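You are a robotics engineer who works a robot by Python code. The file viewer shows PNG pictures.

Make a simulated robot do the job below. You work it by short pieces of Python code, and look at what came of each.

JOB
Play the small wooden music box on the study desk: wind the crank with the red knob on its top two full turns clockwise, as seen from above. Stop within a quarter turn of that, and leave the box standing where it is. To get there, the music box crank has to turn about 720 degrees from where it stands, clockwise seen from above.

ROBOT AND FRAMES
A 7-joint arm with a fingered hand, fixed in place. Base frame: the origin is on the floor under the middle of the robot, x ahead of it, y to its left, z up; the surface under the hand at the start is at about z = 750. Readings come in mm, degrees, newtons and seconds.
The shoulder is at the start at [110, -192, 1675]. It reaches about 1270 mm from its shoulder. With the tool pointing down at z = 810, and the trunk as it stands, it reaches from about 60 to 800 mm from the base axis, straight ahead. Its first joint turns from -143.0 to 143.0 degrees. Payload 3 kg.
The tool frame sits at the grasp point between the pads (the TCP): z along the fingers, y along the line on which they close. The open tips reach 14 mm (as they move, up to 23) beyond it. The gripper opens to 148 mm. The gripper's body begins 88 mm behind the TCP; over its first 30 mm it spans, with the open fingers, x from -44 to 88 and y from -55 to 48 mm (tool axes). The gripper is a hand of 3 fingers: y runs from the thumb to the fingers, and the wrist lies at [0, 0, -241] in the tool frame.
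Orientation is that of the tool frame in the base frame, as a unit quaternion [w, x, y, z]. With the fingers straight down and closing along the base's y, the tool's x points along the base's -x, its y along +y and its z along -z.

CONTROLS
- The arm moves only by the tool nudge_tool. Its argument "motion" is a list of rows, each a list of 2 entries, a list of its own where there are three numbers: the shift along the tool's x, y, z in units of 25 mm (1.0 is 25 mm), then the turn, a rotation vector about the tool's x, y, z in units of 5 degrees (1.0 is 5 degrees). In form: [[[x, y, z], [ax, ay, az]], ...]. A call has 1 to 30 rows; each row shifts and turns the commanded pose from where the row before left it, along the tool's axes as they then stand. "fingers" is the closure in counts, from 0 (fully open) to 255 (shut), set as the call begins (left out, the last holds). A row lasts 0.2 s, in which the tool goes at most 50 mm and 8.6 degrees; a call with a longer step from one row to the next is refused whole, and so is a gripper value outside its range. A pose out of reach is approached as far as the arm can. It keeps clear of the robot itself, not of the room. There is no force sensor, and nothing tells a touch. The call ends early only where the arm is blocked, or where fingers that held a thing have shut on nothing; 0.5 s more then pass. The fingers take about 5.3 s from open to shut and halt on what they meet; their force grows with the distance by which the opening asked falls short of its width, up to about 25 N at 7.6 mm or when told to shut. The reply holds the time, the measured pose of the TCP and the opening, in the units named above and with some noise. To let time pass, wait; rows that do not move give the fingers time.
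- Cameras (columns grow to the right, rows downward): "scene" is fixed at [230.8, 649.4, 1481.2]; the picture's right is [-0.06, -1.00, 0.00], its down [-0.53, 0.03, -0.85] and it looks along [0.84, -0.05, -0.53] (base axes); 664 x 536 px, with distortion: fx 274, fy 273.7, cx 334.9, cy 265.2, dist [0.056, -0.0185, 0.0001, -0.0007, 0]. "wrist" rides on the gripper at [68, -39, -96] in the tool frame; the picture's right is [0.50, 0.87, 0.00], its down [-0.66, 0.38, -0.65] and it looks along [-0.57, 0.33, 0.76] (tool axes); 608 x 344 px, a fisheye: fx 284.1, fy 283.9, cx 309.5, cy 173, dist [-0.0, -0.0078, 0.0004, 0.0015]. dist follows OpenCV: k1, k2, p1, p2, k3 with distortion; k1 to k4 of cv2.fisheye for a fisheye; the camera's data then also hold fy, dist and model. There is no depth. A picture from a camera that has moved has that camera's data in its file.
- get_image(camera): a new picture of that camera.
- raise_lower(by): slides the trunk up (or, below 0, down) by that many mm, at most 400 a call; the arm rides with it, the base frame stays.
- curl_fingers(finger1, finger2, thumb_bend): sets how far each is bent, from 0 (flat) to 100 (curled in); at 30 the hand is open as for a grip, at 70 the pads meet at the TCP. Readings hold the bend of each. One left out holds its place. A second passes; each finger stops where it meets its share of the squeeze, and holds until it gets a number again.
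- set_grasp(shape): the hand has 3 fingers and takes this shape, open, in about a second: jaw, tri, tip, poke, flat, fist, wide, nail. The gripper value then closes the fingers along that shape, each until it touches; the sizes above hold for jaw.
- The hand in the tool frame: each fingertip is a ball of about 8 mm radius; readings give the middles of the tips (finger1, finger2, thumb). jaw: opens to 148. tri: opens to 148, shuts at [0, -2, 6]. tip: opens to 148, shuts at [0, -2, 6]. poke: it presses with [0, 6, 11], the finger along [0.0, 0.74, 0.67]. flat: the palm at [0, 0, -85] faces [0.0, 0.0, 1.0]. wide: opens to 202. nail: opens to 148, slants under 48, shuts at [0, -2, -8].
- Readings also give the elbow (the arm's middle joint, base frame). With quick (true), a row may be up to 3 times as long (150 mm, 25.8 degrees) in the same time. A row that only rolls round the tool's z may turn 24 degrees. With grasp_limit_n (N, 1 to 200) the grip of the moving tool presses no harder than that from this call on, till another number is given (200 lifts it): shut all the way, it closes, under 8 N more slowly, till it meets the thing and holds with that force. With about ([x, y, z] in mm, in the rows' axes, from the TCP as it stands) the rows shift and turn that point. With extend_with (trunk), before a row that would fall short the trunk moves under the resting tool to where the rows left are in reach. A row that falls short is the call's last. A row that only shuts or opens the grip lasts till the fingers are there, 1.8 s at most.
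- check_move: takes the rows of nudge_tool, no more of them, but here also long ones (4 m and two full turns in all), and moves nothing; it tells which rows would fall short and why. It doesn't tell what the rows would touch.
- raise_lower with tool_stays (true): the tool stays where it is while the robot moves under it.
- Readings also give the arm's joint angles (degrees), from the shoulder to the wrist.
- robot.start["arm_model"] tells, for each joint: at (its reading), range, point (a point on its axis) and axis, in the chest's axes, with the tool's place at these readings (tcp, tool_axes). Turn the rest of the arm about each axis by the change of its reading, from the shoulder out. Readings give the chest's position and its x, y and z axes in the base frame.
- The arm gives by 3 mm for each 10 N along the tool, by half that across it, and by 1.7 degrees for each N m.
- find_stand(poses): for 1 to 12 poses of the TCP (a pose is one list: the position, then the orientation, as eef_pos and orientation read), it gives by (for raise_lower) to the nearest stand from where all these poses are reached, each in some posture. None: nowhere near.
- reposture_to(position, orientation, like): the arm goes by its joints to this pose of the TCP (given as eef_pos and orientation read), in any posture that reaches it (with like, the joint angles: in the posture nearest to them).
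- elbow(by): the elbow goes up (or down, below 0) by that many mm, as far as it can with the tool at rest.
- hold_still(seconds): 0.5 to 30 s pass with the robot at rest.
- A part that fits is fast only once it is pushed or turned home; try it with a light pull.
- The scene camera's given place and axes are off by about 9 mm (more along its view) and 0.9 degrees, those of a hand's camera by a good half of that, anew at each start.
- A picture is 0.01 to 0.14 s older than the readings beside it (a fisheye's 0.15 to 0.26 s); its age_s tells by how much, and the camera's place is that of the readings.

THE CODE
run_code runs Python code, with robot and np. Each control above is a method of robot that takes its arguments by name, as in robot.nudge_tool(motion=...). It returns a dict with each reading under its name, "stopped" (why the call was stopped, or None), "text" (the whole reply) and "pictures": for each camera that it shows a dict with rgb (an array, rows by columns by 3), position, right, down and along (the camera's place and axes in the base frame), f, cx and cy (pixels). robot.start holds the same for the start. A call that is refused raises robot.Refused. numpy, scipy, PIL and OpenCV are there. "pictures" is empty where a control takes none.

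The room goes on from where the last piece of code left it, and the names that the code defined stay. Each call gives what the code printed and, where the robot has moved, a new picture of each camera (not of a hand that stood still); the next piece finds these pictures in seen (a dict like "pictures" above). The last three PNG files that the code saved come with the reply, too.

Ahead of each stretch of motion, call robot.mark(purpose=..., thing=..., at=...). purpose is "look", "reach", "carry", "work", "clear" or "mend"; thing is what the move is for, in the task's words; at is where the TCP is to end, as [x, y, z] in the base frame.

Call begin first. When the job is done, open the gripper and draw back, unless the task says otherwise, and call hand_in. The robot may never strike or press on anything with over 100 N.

Request:
begin()

```text
The code runs in /workdir/runs/start0.
time_s: 0.0
eef_pos: [707.2, 198.3, 1030.6]
orientation: [-0.001, 0.0, 1.0, 0.0]
width: 147.9
shape: jaw
bend: [30.0, 30.0, 30.0]
fingertips: [[70.1, 41.3, 5.6], [-71.6, 40.9, 6.4], [-0.1, -81.1, 6.5]]
joint angles: [-2.0, 15.0, -26.0, 15.0, -37.2, -37.7, -62.5]
elbow: [471.3, 78.0, 1299.5]
trunk travel left (down, up): [-793.0, 97.0]
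chest position: [2.6, -0.0, 1590.7]
chest axes: [[1.0, 0.0, -0.0017], [0.0, 1.0, 0.0003], [0.0017, -0.0003, 1.0]]
at 0 s; pictures: scene, wrist
```

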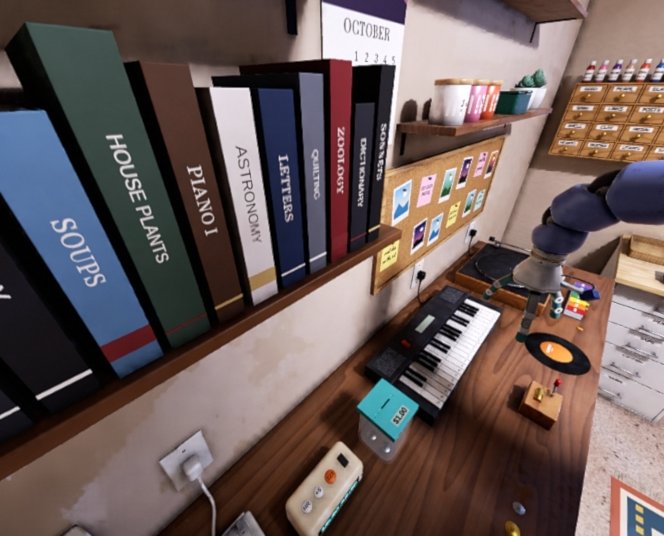

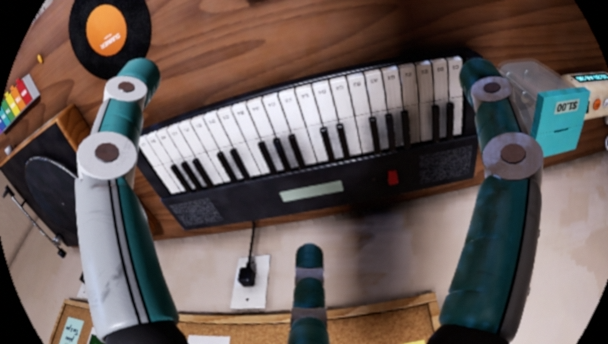

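```python
from PIL import Image
import cv2
s=robot.start
print({k:v for k,v in s.items() if k not in('pictures',)})
for c,p in s['pictures'].items():
    print(c,{k:v for k,v in p.items() if k!='rgb'})
im=Image.fromarray(s['pictures']['scene']['rgb'])
im.crop((500,360,590,440)).resize((1080,960),Image.BICUBIC).save('a.png')
im.resize((1328,1072),Image.BICUBIC).save('b.png')
```

```text
{'stopped': None, 'text': 'time_s: 0.0\neef_pos: [707.2, 198.3, 1030.6]\norientation: [-0.001, 0.0, 1.0, 0.0]\nwidth: 147.9\nshape: jaw\nbend: [30.0, 30.0, 30.0]\nfingertips: [[70.1, 41.3, 5.6], [-71.6, 40.9, 6.4], [-0.1, -81.1, 6.5]]\njoint angles: [-2.0, 15.0, -26.0, 15.0, -37.2, -37.7, -62.5]\nelbow: [471.3, 78.0, 1299.5]\ntrunk travel left (down, up): [-793.0, 97.0]\nchest position: [2.6, -0.0, 1590.7]\nchest axes: [[1.0, 0.0, -0.0017], [0.0, 1.0, 0.0003], [0.0017, -0.0003, 1.0]]', 'time_s': 0.0, 'eef_pos': [707.2, 198.3, 1030.6], 'orientation': [-0.001, 0.0, 1.0, 0.0], 'width': 147.9, 'shape': 'jaw', 'bend': [30.0, 30.0, 30.0], 'fingertips': [[70.1, 41.3, 5.6], [-71.6, 40.9, 6.4], [-0.1, -81.1, 6.5]], 'joint angles': [-2.0, 15.0, -26.0, 15.0, -37.2, -37.7, -62.5], 'elbow': [471.3, 78.0, 1299.5], 'trunk travel left (down, up)': [-793.0, 97.0], 'chest position': [2.6, -0.0, 1590.7], 'chest axes': [[1.0, 0.0, -0.0017], [0.0, 1.0, 0.0003], [0.0017, -0.0003, 1.0]], 'arm_model': {'at': [-2.0, 15.03, -26.0, 14.95, -37.24, -37.72, -62.45], 'range': [[-141.0, 141.0], [-24.0, 37.0], [-36.0, 36.0], [-17.0, 37.0], [-164.0, 164.0], [-39.0, 39.0], [-172.0, 172.0]], 'point': [[107.2, -191.5, 85.3], [168.0, -189.5, -145.3], [273.9, -150.9, -251.7], [471.1, 78.1, -291.5], [535.8, 111.9, -260.1], [702.6, 198.8, -316.1], [702.7, 198.8, -376.1]], 'axis': [[0.0017, -0.0003, -1.0], [0.1046, -2.9982, 0.0011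], [-1.4087, -0.0496, -1.4188], [2.3207, -2.3839, -2.2207], [0.8145, 0.425, 0.395], [1.3867, -2.6603, 0.0029], [0.002, 0.0, -1.0]], 'slides': [False, False, False, False, False, False, False], 'tcp': [703.1, 198.7, -556.7], 'tool_axes': [[-1.0, 0.0003, -0.002], [0.0003, 1.0, 0.0], [0.002, 0.0, -1.0]]}}
scene {'position': array([ 230.8,  649.4, 1481.2]), 'right': array([-0.0554, -0.9985,  0.    ]), 'down': array([-0.5336,  0.0296, -0.8452]), 'along': array([ 0.8439, -0.0469, -0.5345]), 'f': 274.0, 'cx': 334.9, 'cy': 265.2, 'fy': 273.7, 'dist': array([ 0.056 , -0.0185,  0.0001, -0.0007,  0.    ]), 'model': 'radial', 'age_s': 0.139}
wrist {'position': array([ 639.8,  159.6, 1125.6]), 'right': array([-4.998e-01,  8.661e-01,  1.000e-04]), 'down': array([0.6559, 0.3783, 0.6532]), 'along': array([ 0.5656,  0.3266, -0.7572]), 'f': 284.1, 'cx': 309.5, 'cy': 173.0, 'fy': 283.9, 'dist': array([-0.    , -0.0078,  0.0004,  0.0015]), 'model': 'fisheye', 'age_s': 0.22}
at 0 s; pictures: a.png, b.png
```

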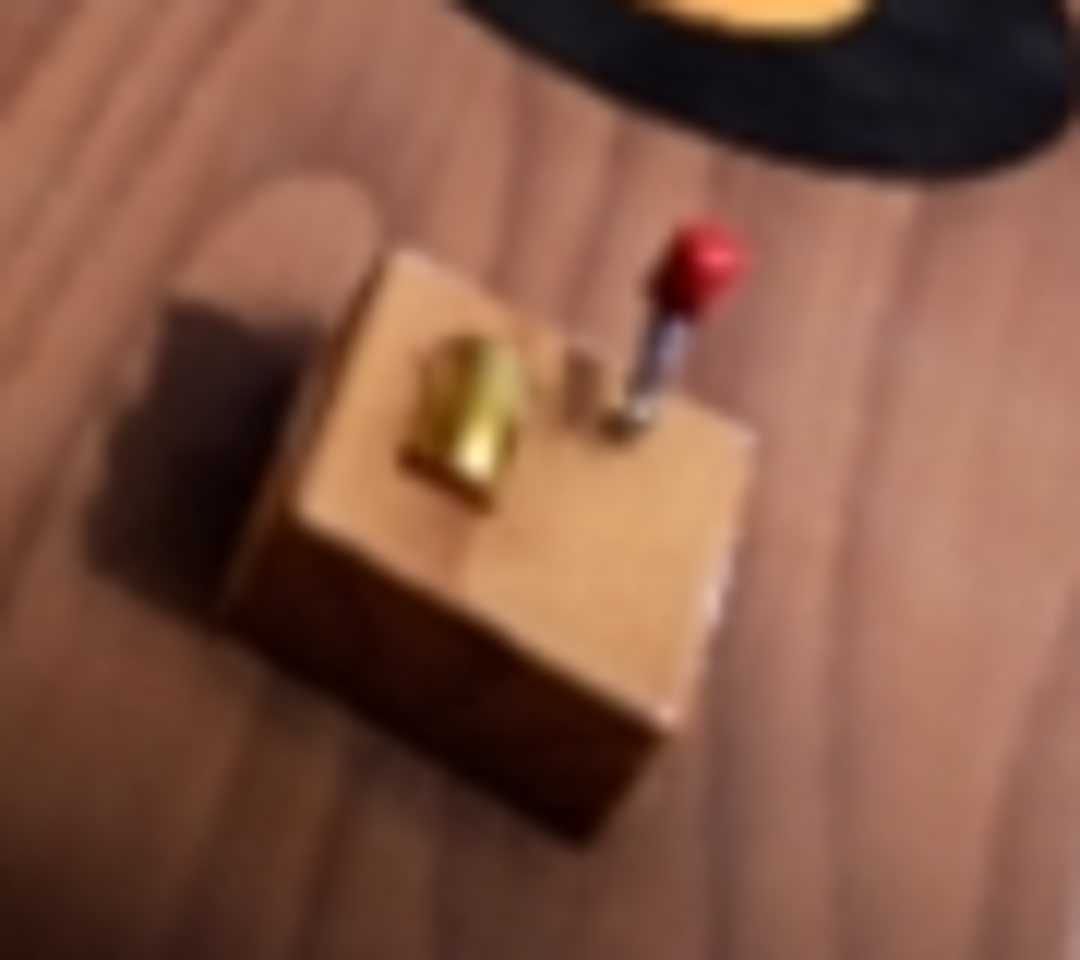

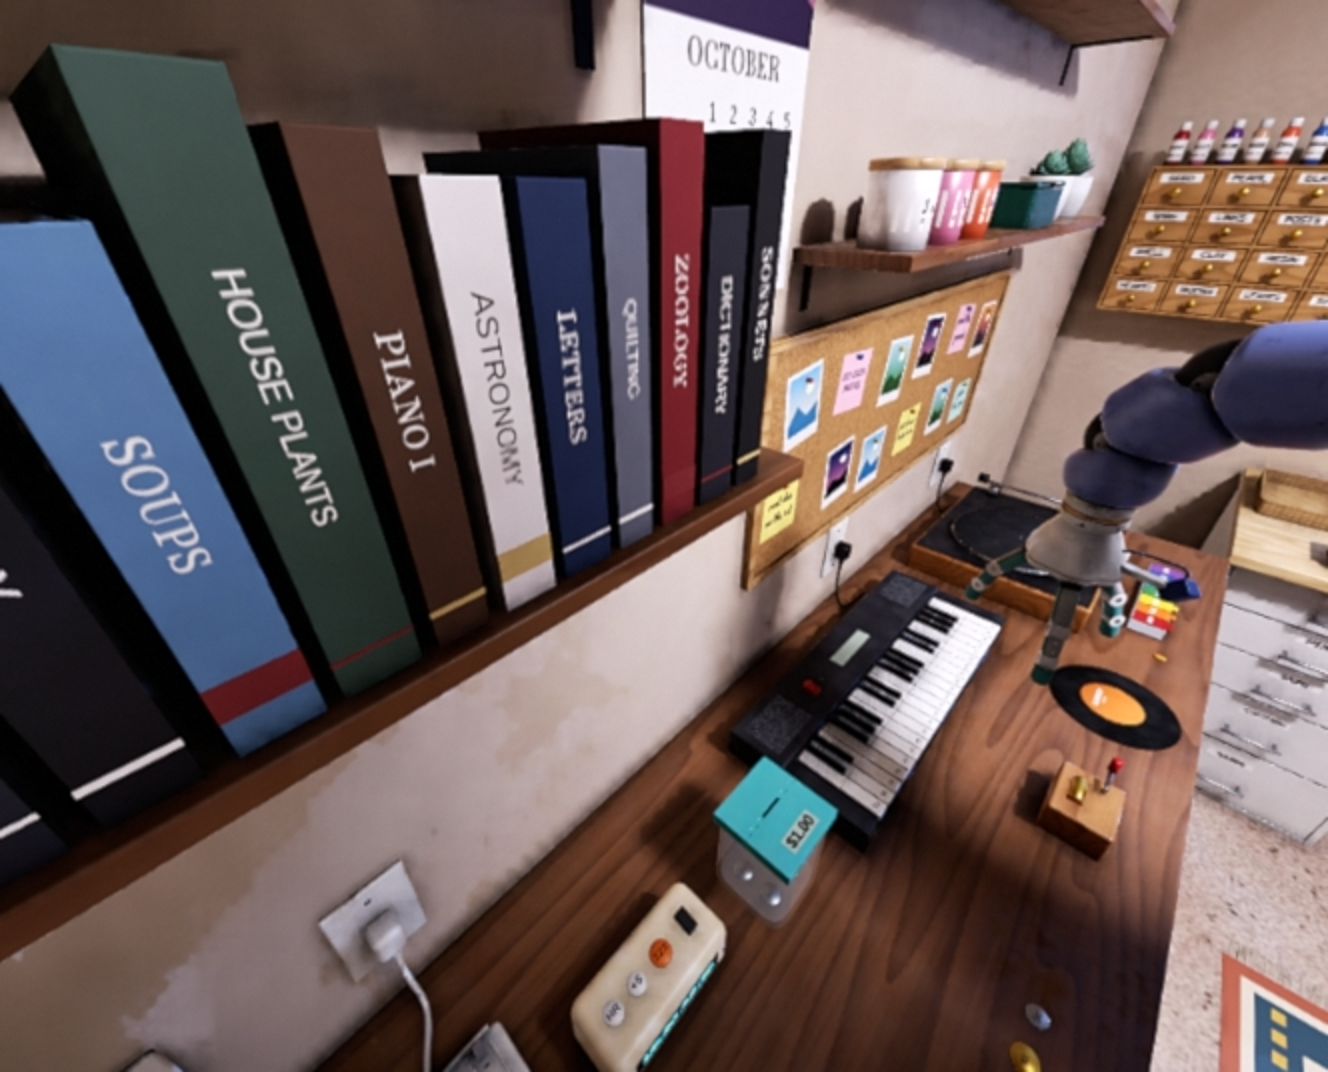

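```python
from scipy.spatial.transform import Rotation as Rot
def ray(p,u,v):
    K=np.array([[p['f'],0,p['cx']],[0,p['fy'],p['cy']],[0,0,1.]])
    pt=np.array([[[u,v]]],float)
    if p['model']=='fisheye':
        xd=(u-p['cx'])/p['f']; yd=(v-p['cy'])/p['fy']; td=np.hypot(xd,yd); k=p['dist']; t=td
        for _ in range(30): t=td/(1+k[0]*t**2+k[1]*t**4+k[2]*t**6+k[3]*t**8)
        d=np.array([np.sin(t)*xd/max(td,1e-9),np.sin(t)*yd/max(td,1e-9),np.cos(t)])
    else:
        x,y=cv2.undistortPoints(pt,K,np.array(p['dist']))[0,0]; d=np.array([x,y,1.])
    w=d[0]*np.array(p['right'])+d[1]*np.array(p['down'])+d[2]*np.array(p['along'])
    return w/np.linalg.norm(w)
def proj(p,X):
    X=np.atleast_2d(np.array(X,float))-p['position']
    c=np.stack([X@p['right'],X@p['down'],X@p['along']],1); k=p['dist']
    if p['model']=='fisheye':
        r=np.hypot(c[:,0],c[:,1]); t=np.arctan2(r,c[:,2]); td=t*(1+k[0]*t**2+k[1]*t**4+k[2]*t**6+k[3]*t**8)
        x=c[:,0]/r*td; y=c[:,1]/r*td
    else:
        a=c[:,0]/c[:,2]; b=c[:,1]/c[:,2]; r2=a*a+b*b; m=1+k[0]*r2+k[1]*r2**2+k[4]*r2**3
        x=a*m+2*k[2]*a*b+k[3]*(r2+2*a*a); y=b*m+k[2]*(r2+2*b*b)+2*k[3]*a*b
    return np.stack([p['f']*x+p['cx'],p['fy']*y+p['cy']],1)
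def atz(p,u,v,z):
    d=ray(p,u,v); return p['position']+d*(z-p['position'][2])/d[2]
sc=s['pictures']['scene']; w0=s['pictures']['wrist']
def cp(x,y): return (500+x/12-0.5,360+y/12-0.5)
for n,q in dict(bl=(225,615),br=(585,845)).items(): print(n,atz(sc,*cp(*q),750))
for z in (790,800,810,820):
    print(z,[atz(sc,*cp(*q),z).round() for q in [(298,510),(675,725),(757,432),(397,250)]])
for z in (800,810,820,830,840,850,860):
    print(z,[atz(sc,*cp(*q),z).round() for q in [(620,430),(640,400),(680,310),(710,255)]])
for t in s['fingertips']:
    print(proj(sc,np.array(s['eef_pos'])+np.array(t)*[-1,1,-1]))
ims=[robot.get_image(camera='scene')['pictures']['scene']['rgb'].astype(float) for _ in range(8)]
sc_avg0=np.mean(ims,0)
Image.fromarray(sc_avg0.astype(np.uint8)).crop((500,360,590,440)).resize((1080,960),Image.LANCZOS).save('a.png')
```

```text
bl [631.42143406 136.41696759 750.        ]
br [581.29010475  92.28887898 750.        ]
790 [array([631., 135., 790.]), array([584.,  88., 790.]), array([645.,  23., 790.]), array([691.,  72., 790.])]
800 [array([625., 142., 800.]), array([579.,  96., 800.]), array([639.,  32., 800.]), array([685.,  80., 800.])]
810 [array([620., 149., 810.]), array([574., 104., 810.]), array([633.,  41., 810.]), array([678.,  88., 810.])]
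820 [array([614., 157., 820.]), array([569., 112., 820.]), array([627.,  51., 820.]), array([671.,  97., 820.])]
800 [array([641.,  61., 800.]), array([647.,  52., 800.]), array([668.,  27., 800.]), array([681.,  10., 800.])]
810 [array([635.,  70., 810.]), array([641.,  61., 810.]), array([661.,  36., 810.]), array([674.,  20., 810.])]
820 [array([628.,  79., 820.]), array([635.,  70., 820.]), array([655.,  46., 820.]), array([668.,  29., 820.])]
830 [array([622.,  87., 830.]), array([629.,  78., 830.]), array([649.,  55., 830.]), array([661.,  39., 830.])]
840 [array([616.,  96., 840.]), array([623.,  87., 840.]), array([642.,  64., 840.]), array([655.,  48., 840.])]
850 [array([610., 105., 850.]), array([617.,  96., 850.]), array([636.,  73., 850.]), array([648.,  57., 850.])]
860 [array([604., 113., 860.]), array([610., 105., 860.]), array([629.,  82., 860.]), array([641.,  67., 860.])]
[[513.42942177 337.49558406]]
[[479.94775571 296.43498709]]
[[546.19219247 313.86039149]]
at 0 s; pictures: a.png
```

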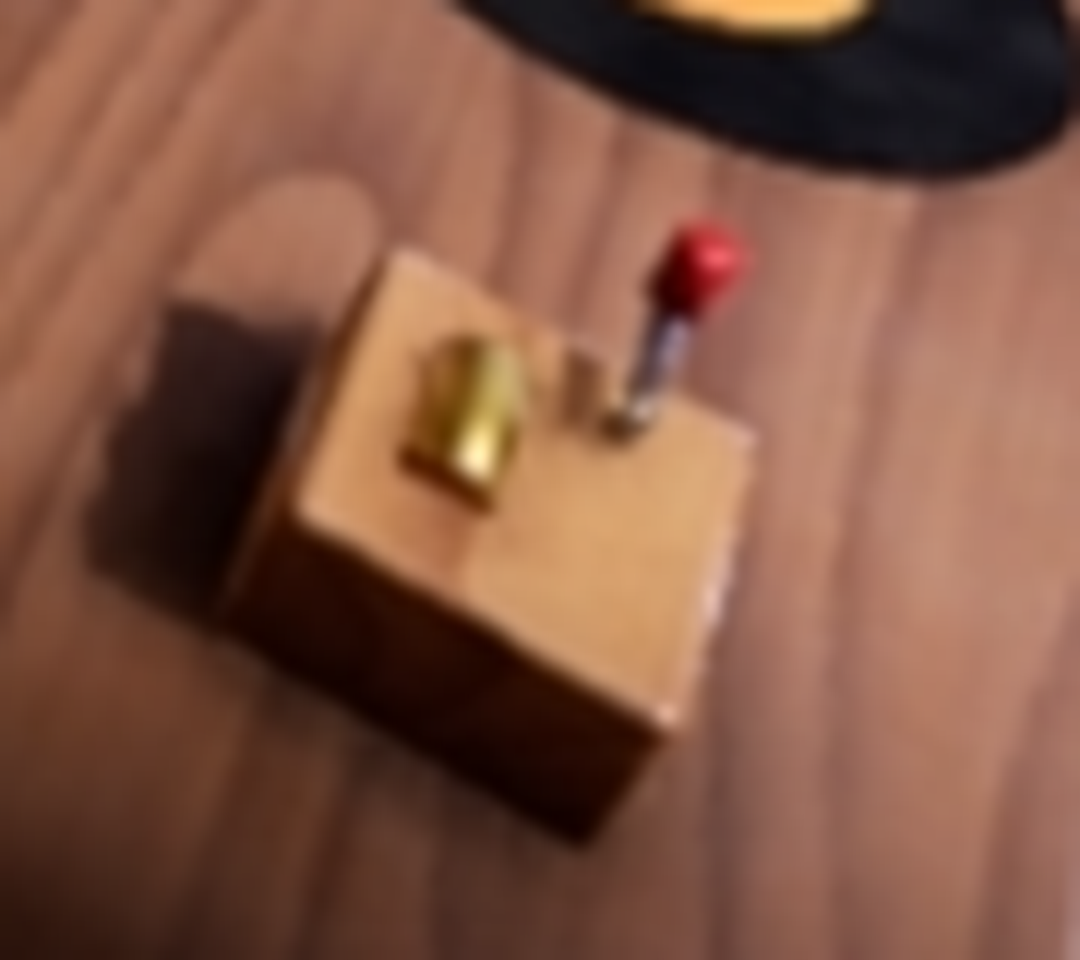

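```python
def Rq(q): return Rot.from_quat([q[1],q[2],q[3],q[0]])
R0=Rq([0,0,1,0])
def rows_from(P,R=R0):
    P=np.array(P,float)
    return [[(R.inv().apply(b-a)/25).tolist(),[0,0,0]] for a,b in zip(P[:-1],P[1:])]
for z in (795,810,820,830):
    print(z,[atz(sc,cp(*q)[0]-7.5,cp(*q)[1]-1,z).round() for q in [(620,430),(640,400),(680,310),(710,255)]])
p0=np.array(s['eef_pos'])
C=np.array([640,78,830.])
P=[p0,[660,58,900]]+[C+35*np.array([np.cos(a),np.sin(a),0]) for a in np.radians(-45-np.arange(0,361,30))]
print(robot.check_move(motion=rows_from(P))['text'])
ims=[robot.get_image(camera='wrist')['pictures']['wrist'] for _ in range(6)]
print([i['position'] for i in ims])
w_avg0=np.mean([i['rgb'] for i in ims],0)
im=cv2.resize(w_avg0.astype(np.uint8),None,fx=2.5,fy=2.5,interpolation=cv2.INTER_CUBIC)
for t in s['fingertips']:
    u=proj(w0,np.array(s['eef_pos'])+np.array(t)*[-1,1,-1])[0]; print(u)
    cv2.circle(im,tuple(int(x) for x in (u+.5)*2.5),3,(255,0,0),-1)
Image.fromarray(im).save('a.png')
```

```text
795 [array([647.,  74., 795.]), array([654.,  65., 795.]), array([675.,  41., 795.]), array([688.,  24., 795.])]
810 [array([638.,  87., 810.]), array([644.,  78., 810.]), array([665.,  54., 810.]), array([678.,  38., 810.])]
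820 [array([632.,  95., 820.]), array([638.,  86., 820.]), array([659.,  63., 820.]), array([671.,  47., 820.])]
830 [array([626., 104., 830.]), array([632.,  95., 830.]), array([652.,  72., 830.]), array([665.,  56., 830.])]
every row is in reach
fingertips at the last pose, as now bent (base frame): [[592.0, 94.0, 825.0], [734.0, 94.0, 825.0], [663.0, -29.0, 825.0]]
[array([ 639.8,  159.6, 1125.6]), array([ 639.8,  159.6, 1125.6]), array([ 639.8,  159.6, 1125.6]), array([ 639.8,  159.6, 1125.6]), array([ 639.8,  159.6, 1125.6]), array([ 639.8,  159.6, 1125.6])]
[477.63901335  84.45737677]
[308.67773885 256.64254153]
[142.3803019   82.78795854]
at 0 s; pictures: scene, wrist, a.png
```

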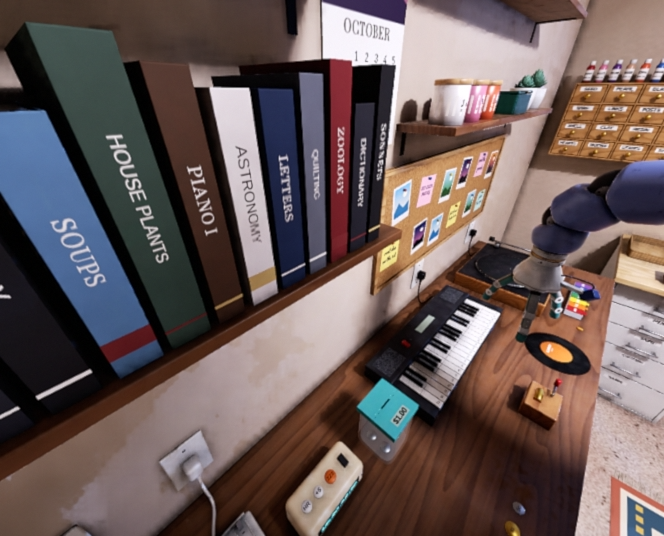

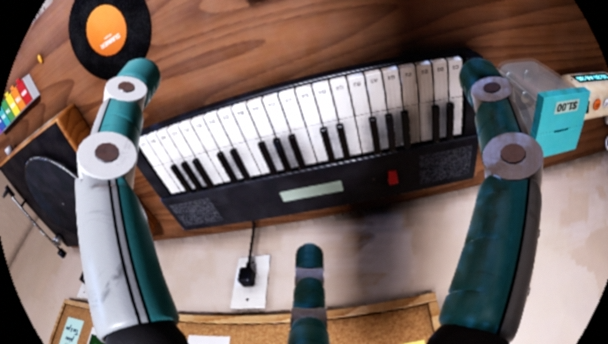

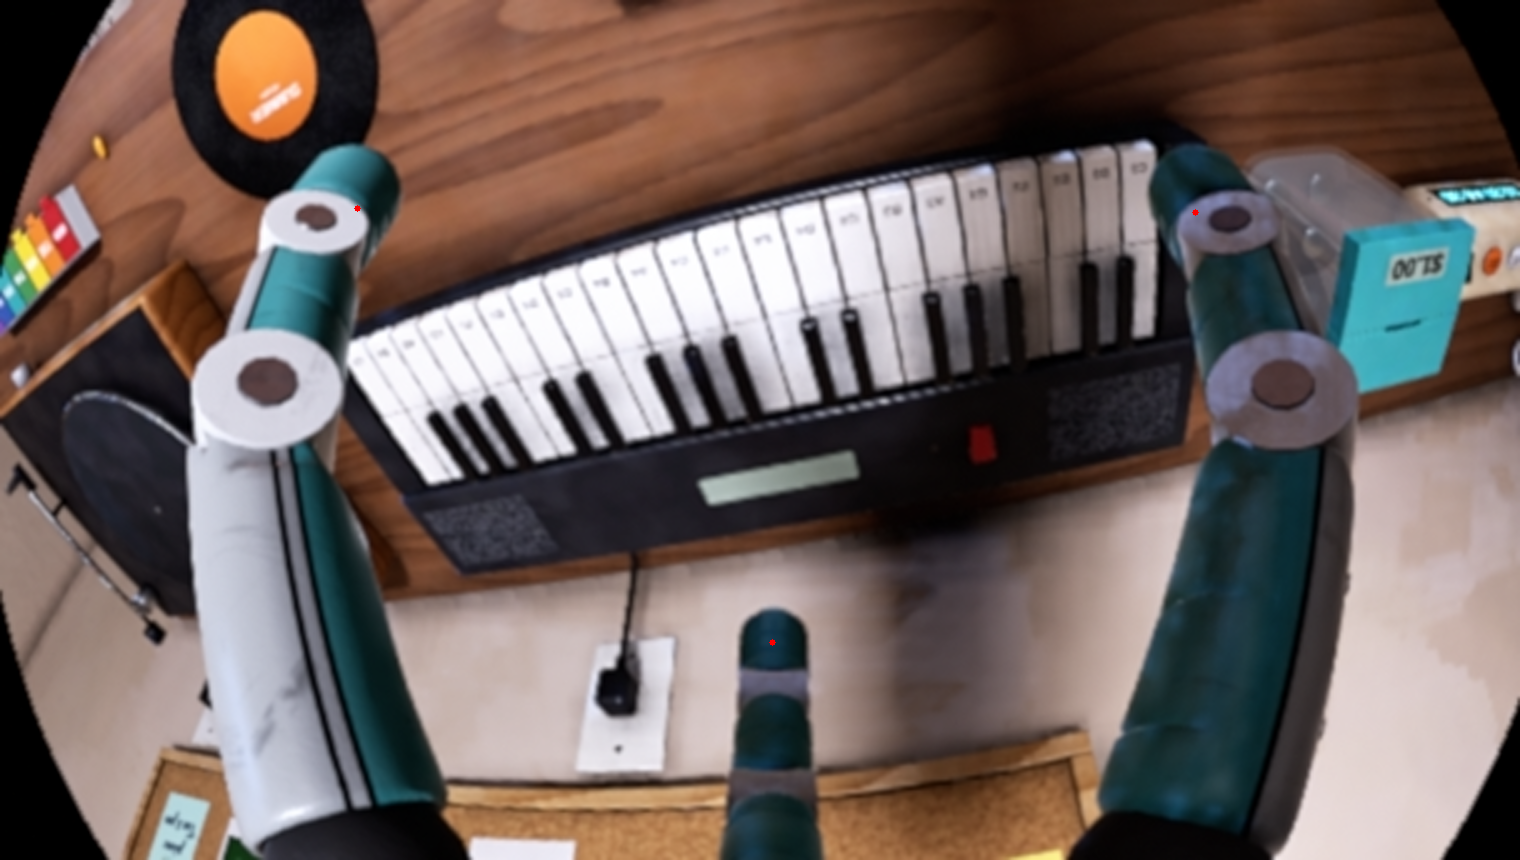

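```python
def line(a,b,n):
    t=np.linspace(0,1,n+1); e=3*t**2-2*t**3
    return [np.array(a,float)+(np.array(b,float)-a)*x for x in e]
def show(r): print({k:r[k] for k in('stopped','time_s','eef_pos','orientation','width','bend','fingertips','joint angles') if k in r})
views=[]
def snap(n=6,keep=True):
    rs=[robot.get_image(camera='wrist') for _ in range(n)]
    ps=[r['pictures']['wrist'] for r in rs]
    p=dict(ps[-1]); p['rgb']=np.mean([q['rgb'] for q in ps[1:]],0).astype(np.uint8)
    for k in('position','right','down','along'): p[k]=np.mean([q[k] for q in ps],0)
    p['r']=rs[-1]
    if keep: views.append(p)
    return p
cmd=p0.copy()
tgt=np.array([655,58,935.])
robot.mark(purpose='reach',thing='red knob of the music box crank',at=tgt.tolist())
r=robot.nudge_tool(motion=rows_from(line(cmd,tgt,12)),fingers=130); cmd=tgt; show(r)
v=snap(); print(v['position'],v['r']['text'])
Image.fromarray(v['rgb']).crop((240,0,460,150)).resize((1320,900),Image.BICUBIC).save('a.png')
```

```text
{'stopped': None, 'time_s': 3.8, 'eef_pos': [653.6, 57.2, 935.8], 'orientation': [-0.001, 0.0, 1.0, 0.001], 'width': 71.7, 'bend': [50.0, 50.0, 51.0], 'fingertips': [[39.4, 22.1, 5.6], [-38.5, 21.8, 5.7], [-0.5, -43.7, 5.6]], 'joint angles': [2.8, 6.8, -29.2, 21.0, -56.6, -35.7, -87.3]}
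[ 585.6   19.9 1030.2] taken
at 4 s; pictures: scene, wrist, a.png
```

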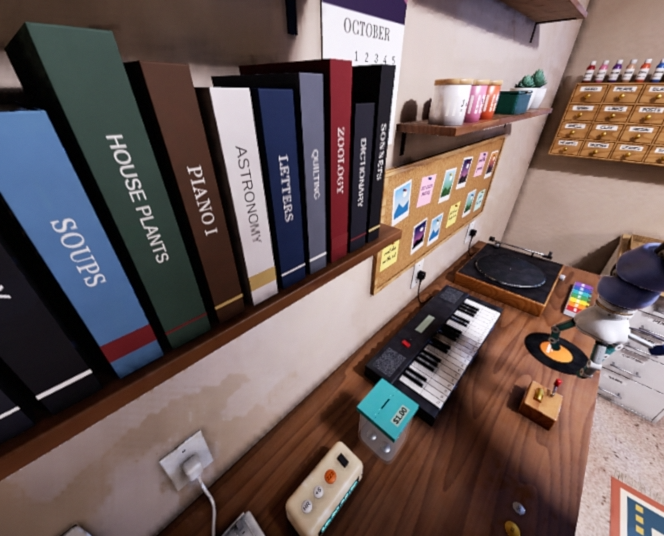

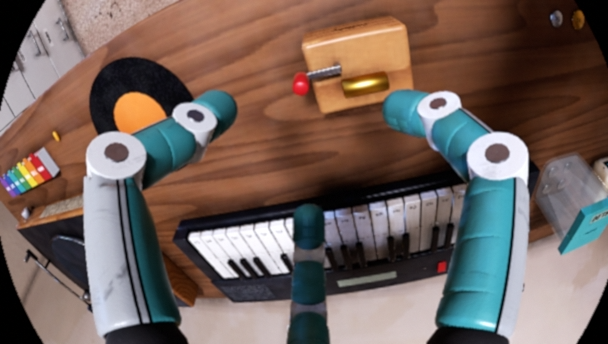

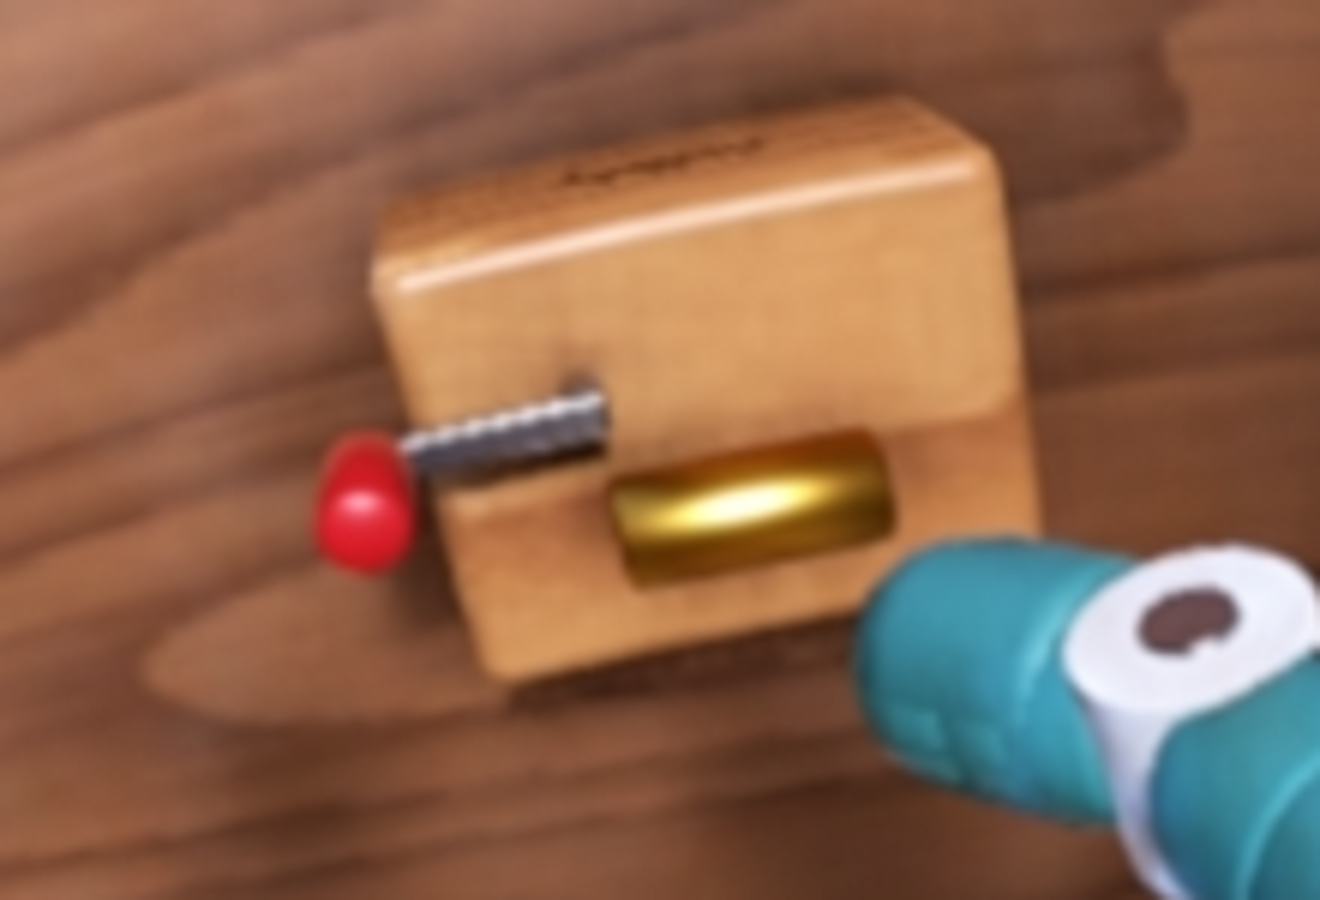

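```python
v1=views[0]
def wp(x,y): return (240+x/6-.5,y/6-.5)
def tri(obs):
    A=np.zeros((3,3));b=np.zeros(3)
    for p,uv in obs:
        d=ray(p,*uv);M=np.eye(3)-np.outer(d,d);A+=M;b+=M@p['position']
    X=np.linalg.solve(A,b)
    return X.round(1),[ (proj(p,X)[0]-uv).round(1) for p,uv in obs]
def cs(x,y): return (cp(x,y)[0]-7.5,cp(x,y)[1]-1)
for n,a,b in [('A',(372,272),(757,432)),('B',(997,150),(675,725)),('D',(488,692),(397,250)),('Bbot',(908,95),(585,845)),('knob',(365,510),(700,270)),('hubtop',(585,425),(640,405)),('drum',(752,505),(475,415))]:
    print(n,tri([(v1,wp(*a)),(sc,cs(*b))]))
print('Bbot',atz(v1,*wp(908,95),750))
for z in (790,795,800,805): print(z,[atz(v1,*wp(*q),z).round(1) for q in [(372,272),(997,150),(488,692),(583,400)]])
for z in (805,810,815,820,825,830,835,840): print(z,[atz(v1,*wp(*q),z).round(1) for q in [(607,420),(585,425),(365,470),(365,525)]])
```

```text
A (array([643.7,  46.1, 796.2]), [array([-0.2,  1.2]), array([0.3, 0.4])])
B (array([581.8, 109.5, 797.2]), [array([-0.3,  1.9]), array([0.7, 0.7])])
D (array([692.3,  94.4, 795.6]), [array([ 0.2, -0.7]), array([-0.1, -0.3])])
Bbot (array([582.2, 109.3, 750.8]), [array([-0.2,  1.8]), array([0.7, 0.7])])
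knob (array([663.6,  57.2, 826.3]), [array([-0.,  0.]), array([0., 0.])])
hubtop (array([643.3,  79.3, 810.7]), [array([ 0.1, -0.4]), array([-0.1, -0.1])])
drum (array([645. , 109.6, 802.6]), [array([-0.4,  1.8]), array([0.5, 0.7])])
Bbot [580.50687111 108.68337627 750.        ]
790 [array([644.2,  46.4, 790. ]), array([580.1, 111.5, 790. ]), array([695.6,  96.4, 790. ]), array([645.8,  82.7, 790. ])]
795 [array([643. ,  45.9, 795. ]), array([580.2, 109.6, 795. ]), array([693.3,  94.8, 795. ]), array([644.6,  81.4, 795. ])]
800 [array([641.7,  45.3, 800. ]), array([580.3, 107.7, 800. ]), array([691. ,  93.2, 800. ]), array([643.3,  80.1, 800. ])]
805 [array([640.5,  44.8, 805. ]), array([580.4, 105.8, 805. ]), array([688.7,  91.6, 805. ]), array([642.1,  78.8, 805. ])]
805 [array([642.9,  83.2, 805. ]), array([645.1,  81. , 805. ]), array([666.4,  58.1, 805. ]), array([673.9,  62.3, 805. ])]
810 [array([641.6,  81.8, 810. ]), array([643.8,  79.7, 810. ]), array([664.6,  57.3, 810. ]), array([671.9,  61.4, 810. ])]
815 [array([640.3,  80.4, 815. ]), array([642.5,  78.3, 815. ]), array([662.8,  56.4, 815. ]), array([669.9,  60.4, 815. ])]
820 [array([639.1,  79. , 820. ]), array([641.1,  76.9, 820. ]), array([661. ,  55.6, 820. ]), array([668. ,  59.5, 820. ])]
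825 [array([637.8,  77.6, 825. ]), array([639.8,  75.6, 825. ]), array([659.2,  54.8, 825. ]), array([666. ,  58.5, 825. ])]
830 [array([636.5,  76.2, 830. ]), array([638.5,  74.2, 830. ]), array([657.4,  53.9, 830. ]), array([664.1,  57.6, 830. ])]
835 [array([635.2,  74.8, 835. ]), array([637.2,  72.9, 835. ]), array([655.6,  53.1, 835. ]), array([662.1,  56.6, 835. ])]
840 [array([634. ,  73.4, 840. ]), array([635.8,  71.5, 840. ]), array([653.8,  52.2, 840. ]), array([660.1,  55.7, 840. ])]
at 4 s; pictures: none, as the robot has not moved
```

```python
tgt=np.array([665,58,868.])
robot.mark(purpose='reach',thing='red knob of the music box crank',at=tgt.tolist())
r=robot.nudge_tool(motion=rows_from(line(cmd,tgt,7)),fingers=185); cmd=tgt; show(r); r2=r
v=snap(); print(v['position'])
Image.fromarray(v['rgb']).crop((240,20,460,190)).resize((1320,1020),Image.BICUBIC).save('a.png')
```

```text
{'stopped': None, 'time_s': 5.6, 'eef_pos': [661.9, 57.7, 868.9], 'orientation': [-0.002, 0.0, 1.0, 0.0], 'width': 40.5, 'bend': [59.0, 59.0, 59.0], 'fingertips': [[25.3, 14.2, 5.7], [-25.3, 13.4, 6.1], [-0.3, -27.9, 6.1]], 'joint angles': [8.4, 6.8, -27.2, 17.4, -50.2, -32.7, -81.8]}
[595.3  20.4 964.9]
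at 6 s; pictures: scene, wrist, a.png
```

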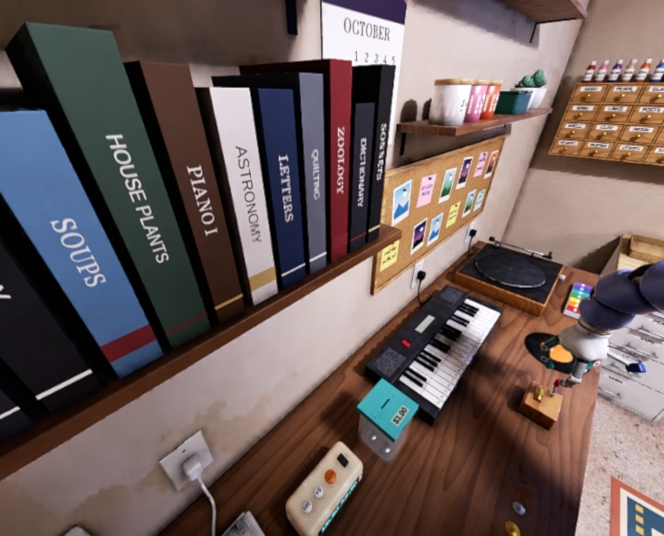

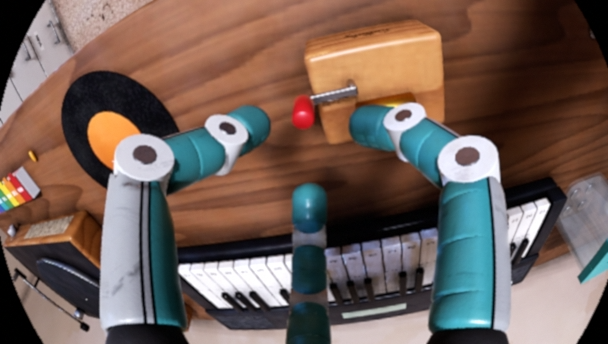

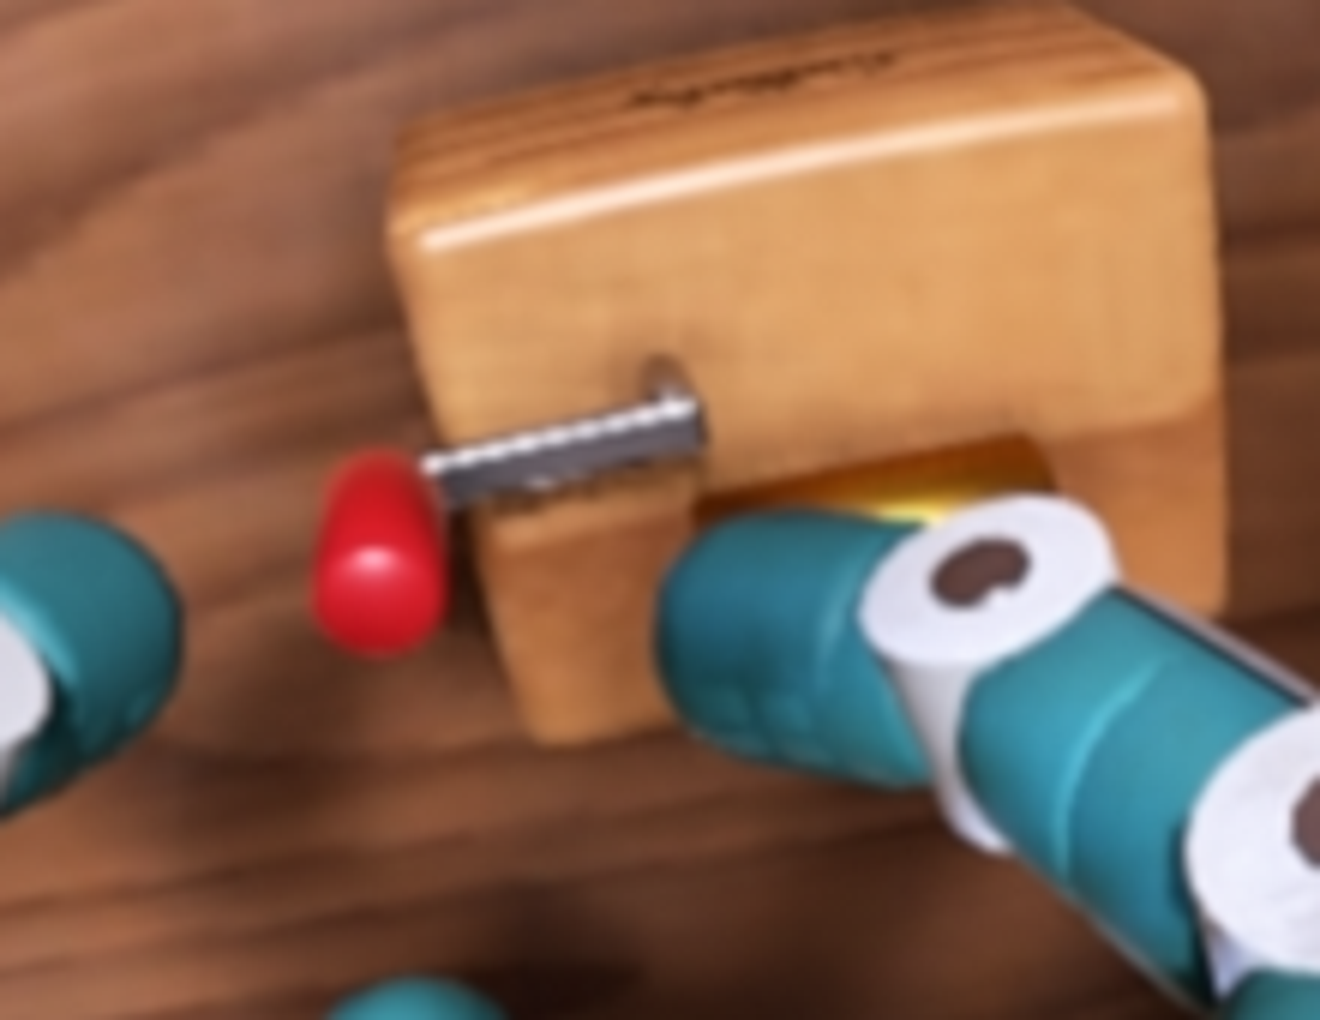

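```python
v2=views[1]
def wp2(x,y): return (240+x/6-.5,20+y/6-.5)
for n,a,b in [('A',(372,272),(388,225)),('B',(997,150),(1205,80)),('D',(488,692),(535,752)),('Bbot',(908,95),(1055,2)),('knobtop',(365,525),(379,592)),('armend',(607,455),(707,452)),('armend2',(604,388),(697,395)),('drum',(872,426),(1032,433))]:
    print(n,tri([(v1,wp(*a)),(v2,wp2(*b))]))
# nominal camera in the tool frame
ct=dict(v2); ct['position']=np.array([68,-39,-96.]); a=np.radians(40.8)
h=np.array([-np.cos(np.pi/6),.5,0]); ct['right']=np.array([.5,np.cos(np.pi/6),0]); ct['along']=h*np.sin(a)+np.array([0,0,np.cos(a)]); ct['down']=np.cross(ct['along'],ct['right'])
print(ct['down'],proj(ct,r2['fingertips']))
print([ (v['position'],v['right'],v['along']) for v in views])
def ring(p,X,rad):
    d=np.array(X,float)-p['position']; L=np.linalg.norm(d); d/=L
    e1=np.cross(d,[0,1,0.1]); e1/=np.linalg.norm(e1); e2=np.cross(d,e1); t=np.linspace(0,2*np.pi,60); an=np.arcsin(rad/L)
    return proj(p,p['position']+100*(d*np.cos(an)+np.sin(an)*(np.outer(np.cos(t),e1)+np.outer(np.sin(t),e2))))
def overlay(p,curves,box,k,name):
    im=np.array(Image.fromarray(p['rgb']).crop(box).resize(((box[2]-box[0])*k,(box[3]-box[1])*k),Image.BICUBIC))
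    for c in curves:
        cv2.polylines(im,[((np.array(c)-box[:2]+.5)*k).round().astype(np.int32)],False,(0,255,0),1,cv2.LINE_AA)
    Image.fromarray(im).save(name)
rho=28.4
tips=[[rho*.866,rho*.5,6],[-rho*.866,rho*.5,6],[0,-rho,6]]
overlay(v2,[ring(ct,t,8) for t in tips],(215,70,415,230),7,'a.png')
```

```text
A (array([651.2,  49.2, 762.1]), [array([-0.4,  0.1]), array([ 0.5, -0.1])])
B (array([579.5, 116.9, 775.6]), [array([ 0.1, -0.2]), array([-0. ,  0.3])])
D (array([703.7, 101.9, 772.5]), [array([-0.1,  0. ]), array([ 0.1, -0. ])])
Bbot (array([580. , 118.6, 718.7]), [array([0. , 0.1]), array([ 0. , -0.1])])
knobtop (array([669.1,  59.4, 818. ]), [array([-0.7,  0.1]), array([ 0.9, -0.1])])
armend (array([655.6,  96.4, 770.9]), [array([ 0.8, -0.7]), array([-1. ,  0.9])])
armend2 (array([642.8,  83.8, 791.2]), [array([-0.4,  0.3]), array([ 0.6, -0.4])])
drum (array([627.9, 127. , 777.6]), [array([-0.,  0.]), array([ 0., -0.])])
[-0.65557695  0.37849753 -0.6534206 ] [[367.47449827 130.06115496]
 [307.05614853 200.46211543]
 [252.39910919 131.75284142]]
[(array([ 585.6,   19.9, 1030.2]), array([-0.4993,  0.8665,  0.0021]), array([ 0.5654,  0.3276, -0.7569])), (array([595.3,  20.4, 964.9]), array([-0.4999,  0.8661,  0.0026]), array([ 0.5634,  0.3275, -0.7585]))]
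at 6 s; pictures: a.png
```

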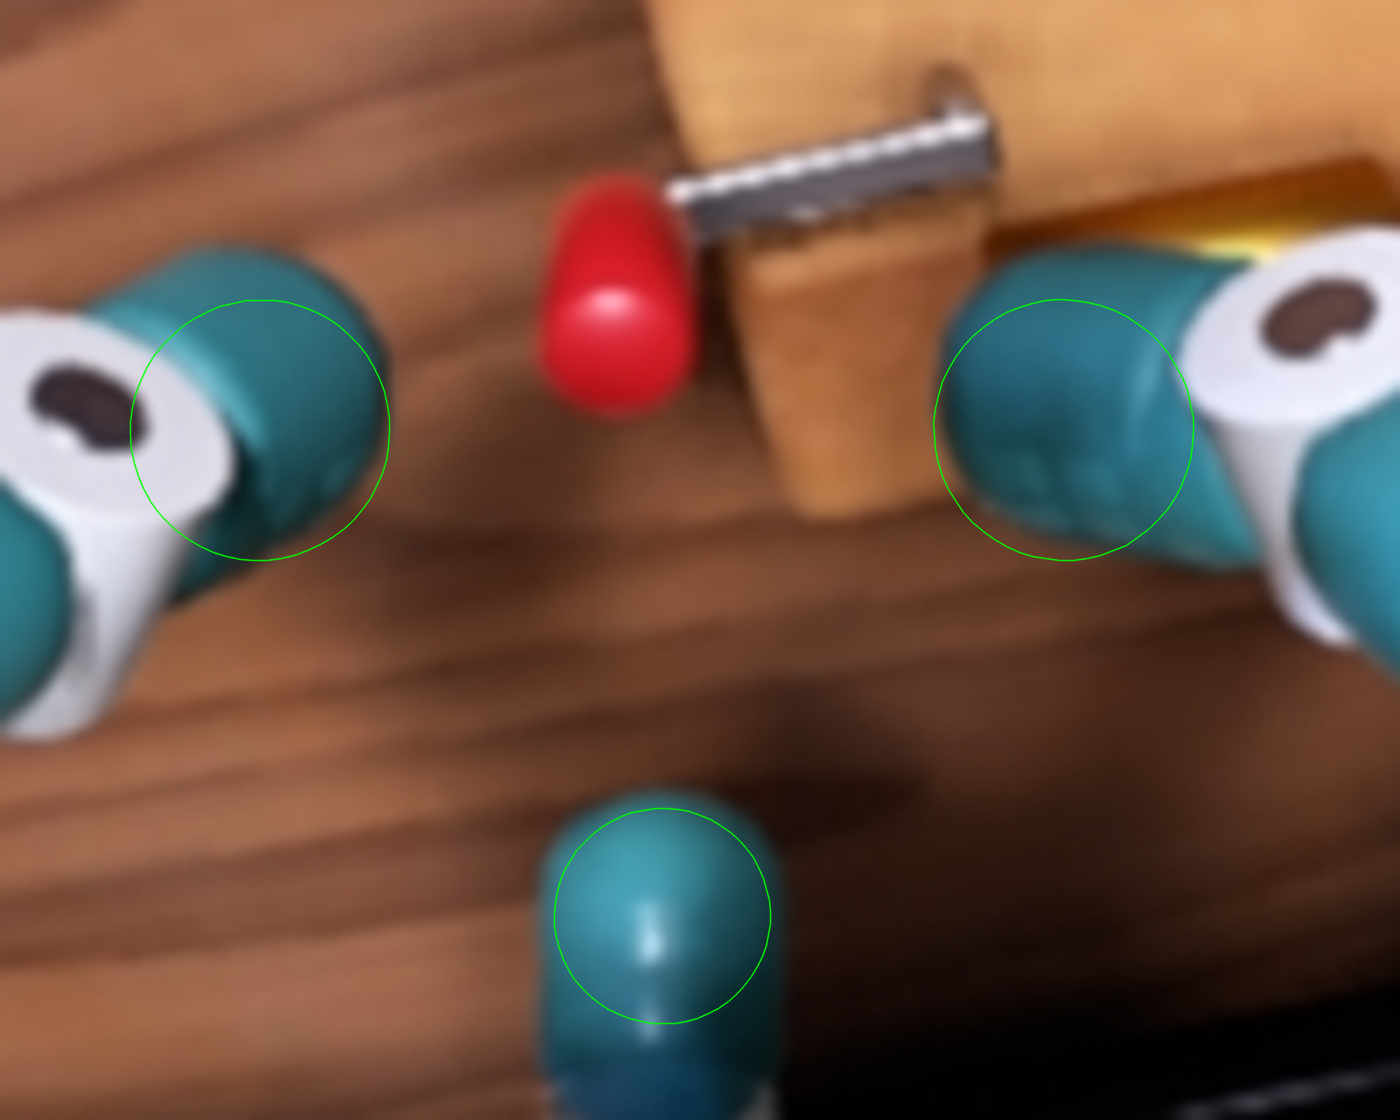

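```python
w0=dict(w0); w0['rgb']=w_avg0.astype(np.uint8)
sca=dict(sc); sca['rgb']=sc_avg0.astype(np.uint8)
def rect(p,z,x0,x1,y0,y1,res):
    xs=np.arange(x0,x1,res); ys=np.arange(y1,y0,-res)
    X,Y=np.meshgrid(xs,ys); uv=proj(p,np.stack([X.ravel(),Y.ravel(),np.full(X.size,z)],1)).astype(np.float32)
    return cv2.remap(p['rgb'],uv[:,0].reshape(X.shape),uv[:,1].reshape(X.shape),cv2.INTER_CUBIC)
L=[rect(p,750,400,1100,-200,500,1) for p in (w0,v1,v2,sca)]
for im in L:
    for g in range(0,700,100):
        im[g,::4]=(0,255,0); im[::4,g]=(0,255,0)
Image.fromarray(np.vstack([np.hstack(L[:2]),np.hstack(L[2:])])).save('a.png')
print(v1['age_s'],v2['age_s'])
```

```text
0.238 0.241
at 6 s; pictures: a.png
```

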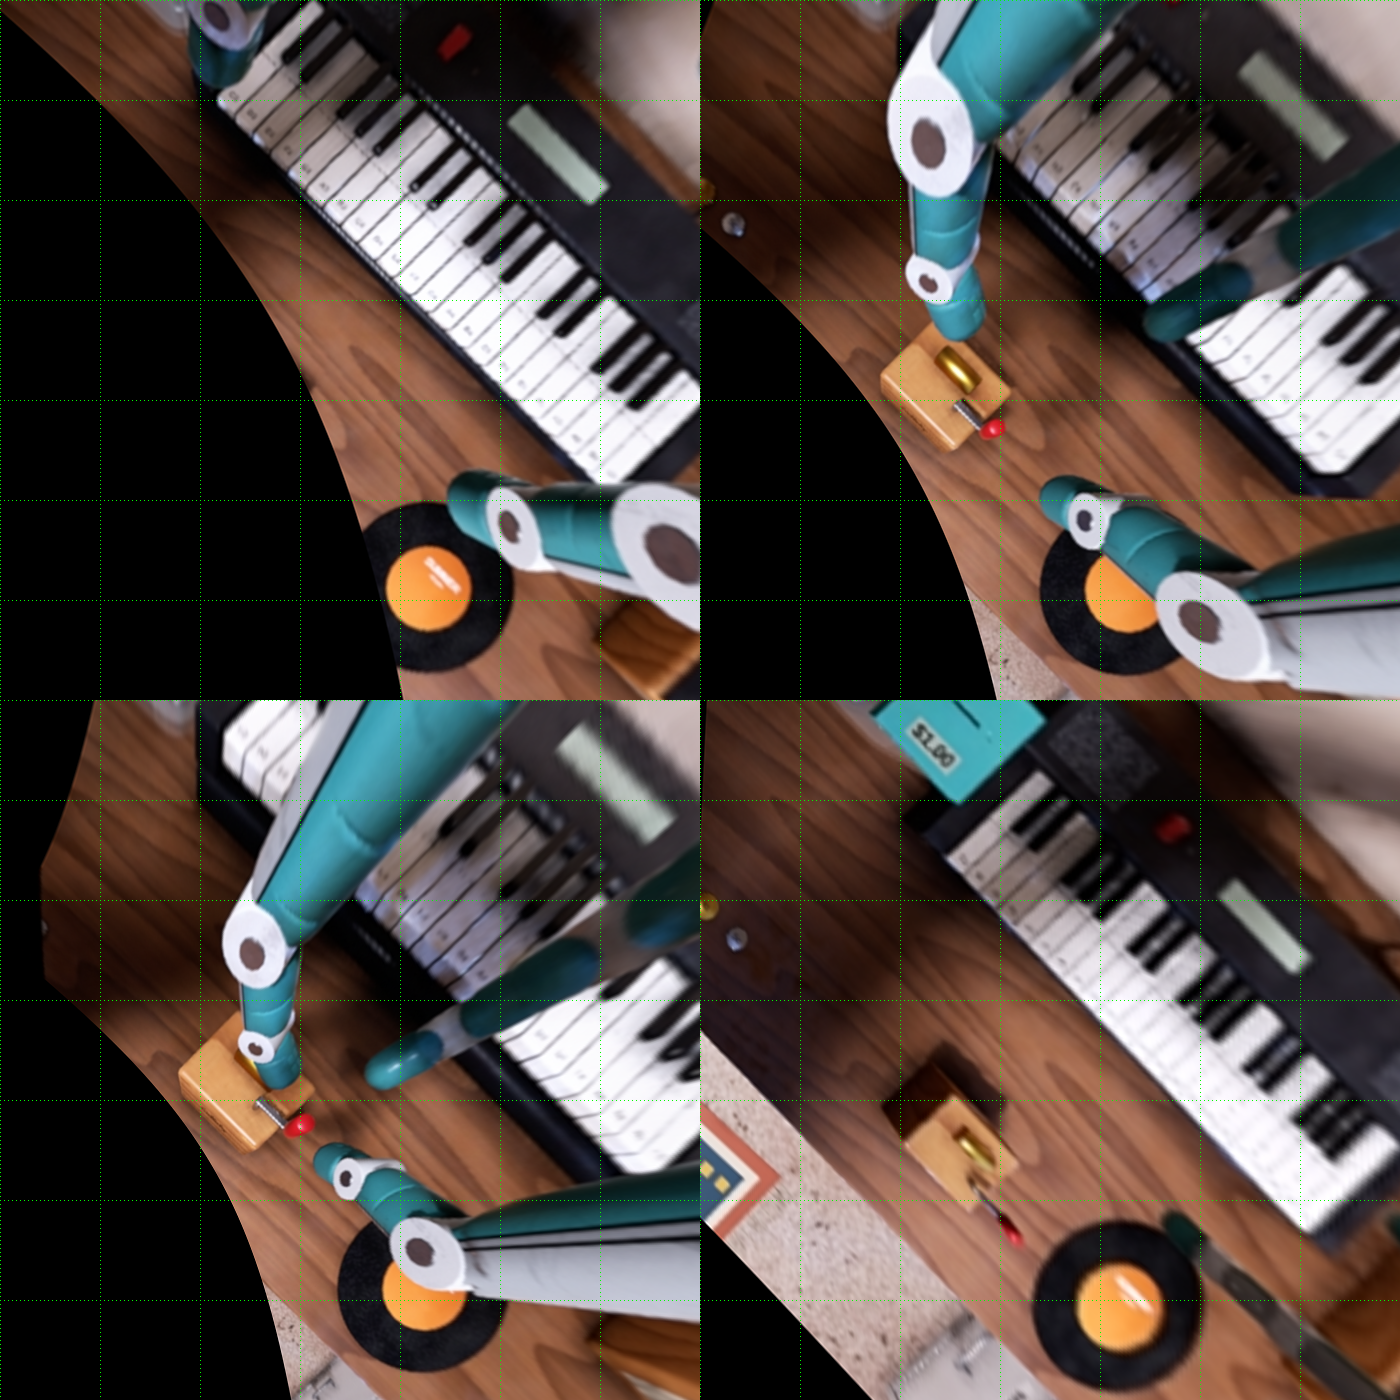

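```python
r=robot.hold_still(seconds=0.5); show(r); print(r['chest position'],r2['chest position'])
v3=snap(); print(v3['position'],v3['along'])
def flow(a,b,mask=None,n=400):
    ga=cv2.cvtColor(a,cv2.COLOR_RGB2GRAY); gb=cv2.cvtColor(b,cv2.COLOR_RGB2GRAY)
    P=cv2.goodFeaturesToTrack(ga,n,0.01,6,mask=mask)
    Q,st,er=cv2.calcOpticalFlowPyrLK(ga,gb,P,None,winSize=(15,15))
    return P[st==1],Q[st==1]
m=np.zeros((344,608),np.uint8); m[10:110,280:450]=255
P,Q=flow(v2['rgb'],v3['rgb'],m,12); print(np.c_[P,Q-P].round(2))
Image.fromarray(v3['rgb']).crop((240,20,460,190)).resize((1320,1020),Image.BICUBIC).save('a.png')
```

```text
{'stopped': None, 'time_s': 6.1, 'eef_pos': [662.1, 57.7, 868.7], 'orientation': [-0.001, 0.0, 1.0, 0.001], 'width': 40.5, 'bend': [59.0, 59.0, 59.0], 'fingertips': [[25.3, 14.2, 5.7], [-25.3, 13.4, 6.1], [-0.3, -27.9, 6.1]], 'joint angles': [8.4, 6.8, -27.2, 17.4, -50.2, -32.7, -81.9]}
[2.2, -0.5, 1590.0] [2.2, -0.5, 1590.0]
[595.4  20.3 964.7] [ 0.5641  0.3284 -0.7575]
[[ 3.11e+02  9.70e+01 -3.00e-01  1.00e+00]
 [ 3.93e+02  1.07e+02  1.00e-02  1.50e-01]
 [ 3.54e+02  8.70e+01  9.20e-01  6.10e-01]
 [ 4.15e+02  1.00e+02  1.50e-01  2.30e-01]
 [ 3.87e+02  1.05e+02  5.40e-01  7.00e-02]
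 [ 3.11e+02  6.00e+01  3.00e-02  1.10e-01]
 [ 3.40e+02  9.10e+01 -7.30e-01  1.00e+00]
 [ 3.28e+02  9.30e+01 -1.28e+00  1.11e+00]
 [ 3.28e+02  9.90e+01 -1.18e+00  1.02e+00]
 [ 3.17e+02  1.05e+02 -2.40e-01  9.50e-01]
 [ 3.47e+02  8.90e+01 -2.50e-01  9.30e-01]
 [ 3.23e+02  1.08e+02 -2.30e-01  2.50e-01]]
at 6 s; pictures: scene, wrist, a.png
```

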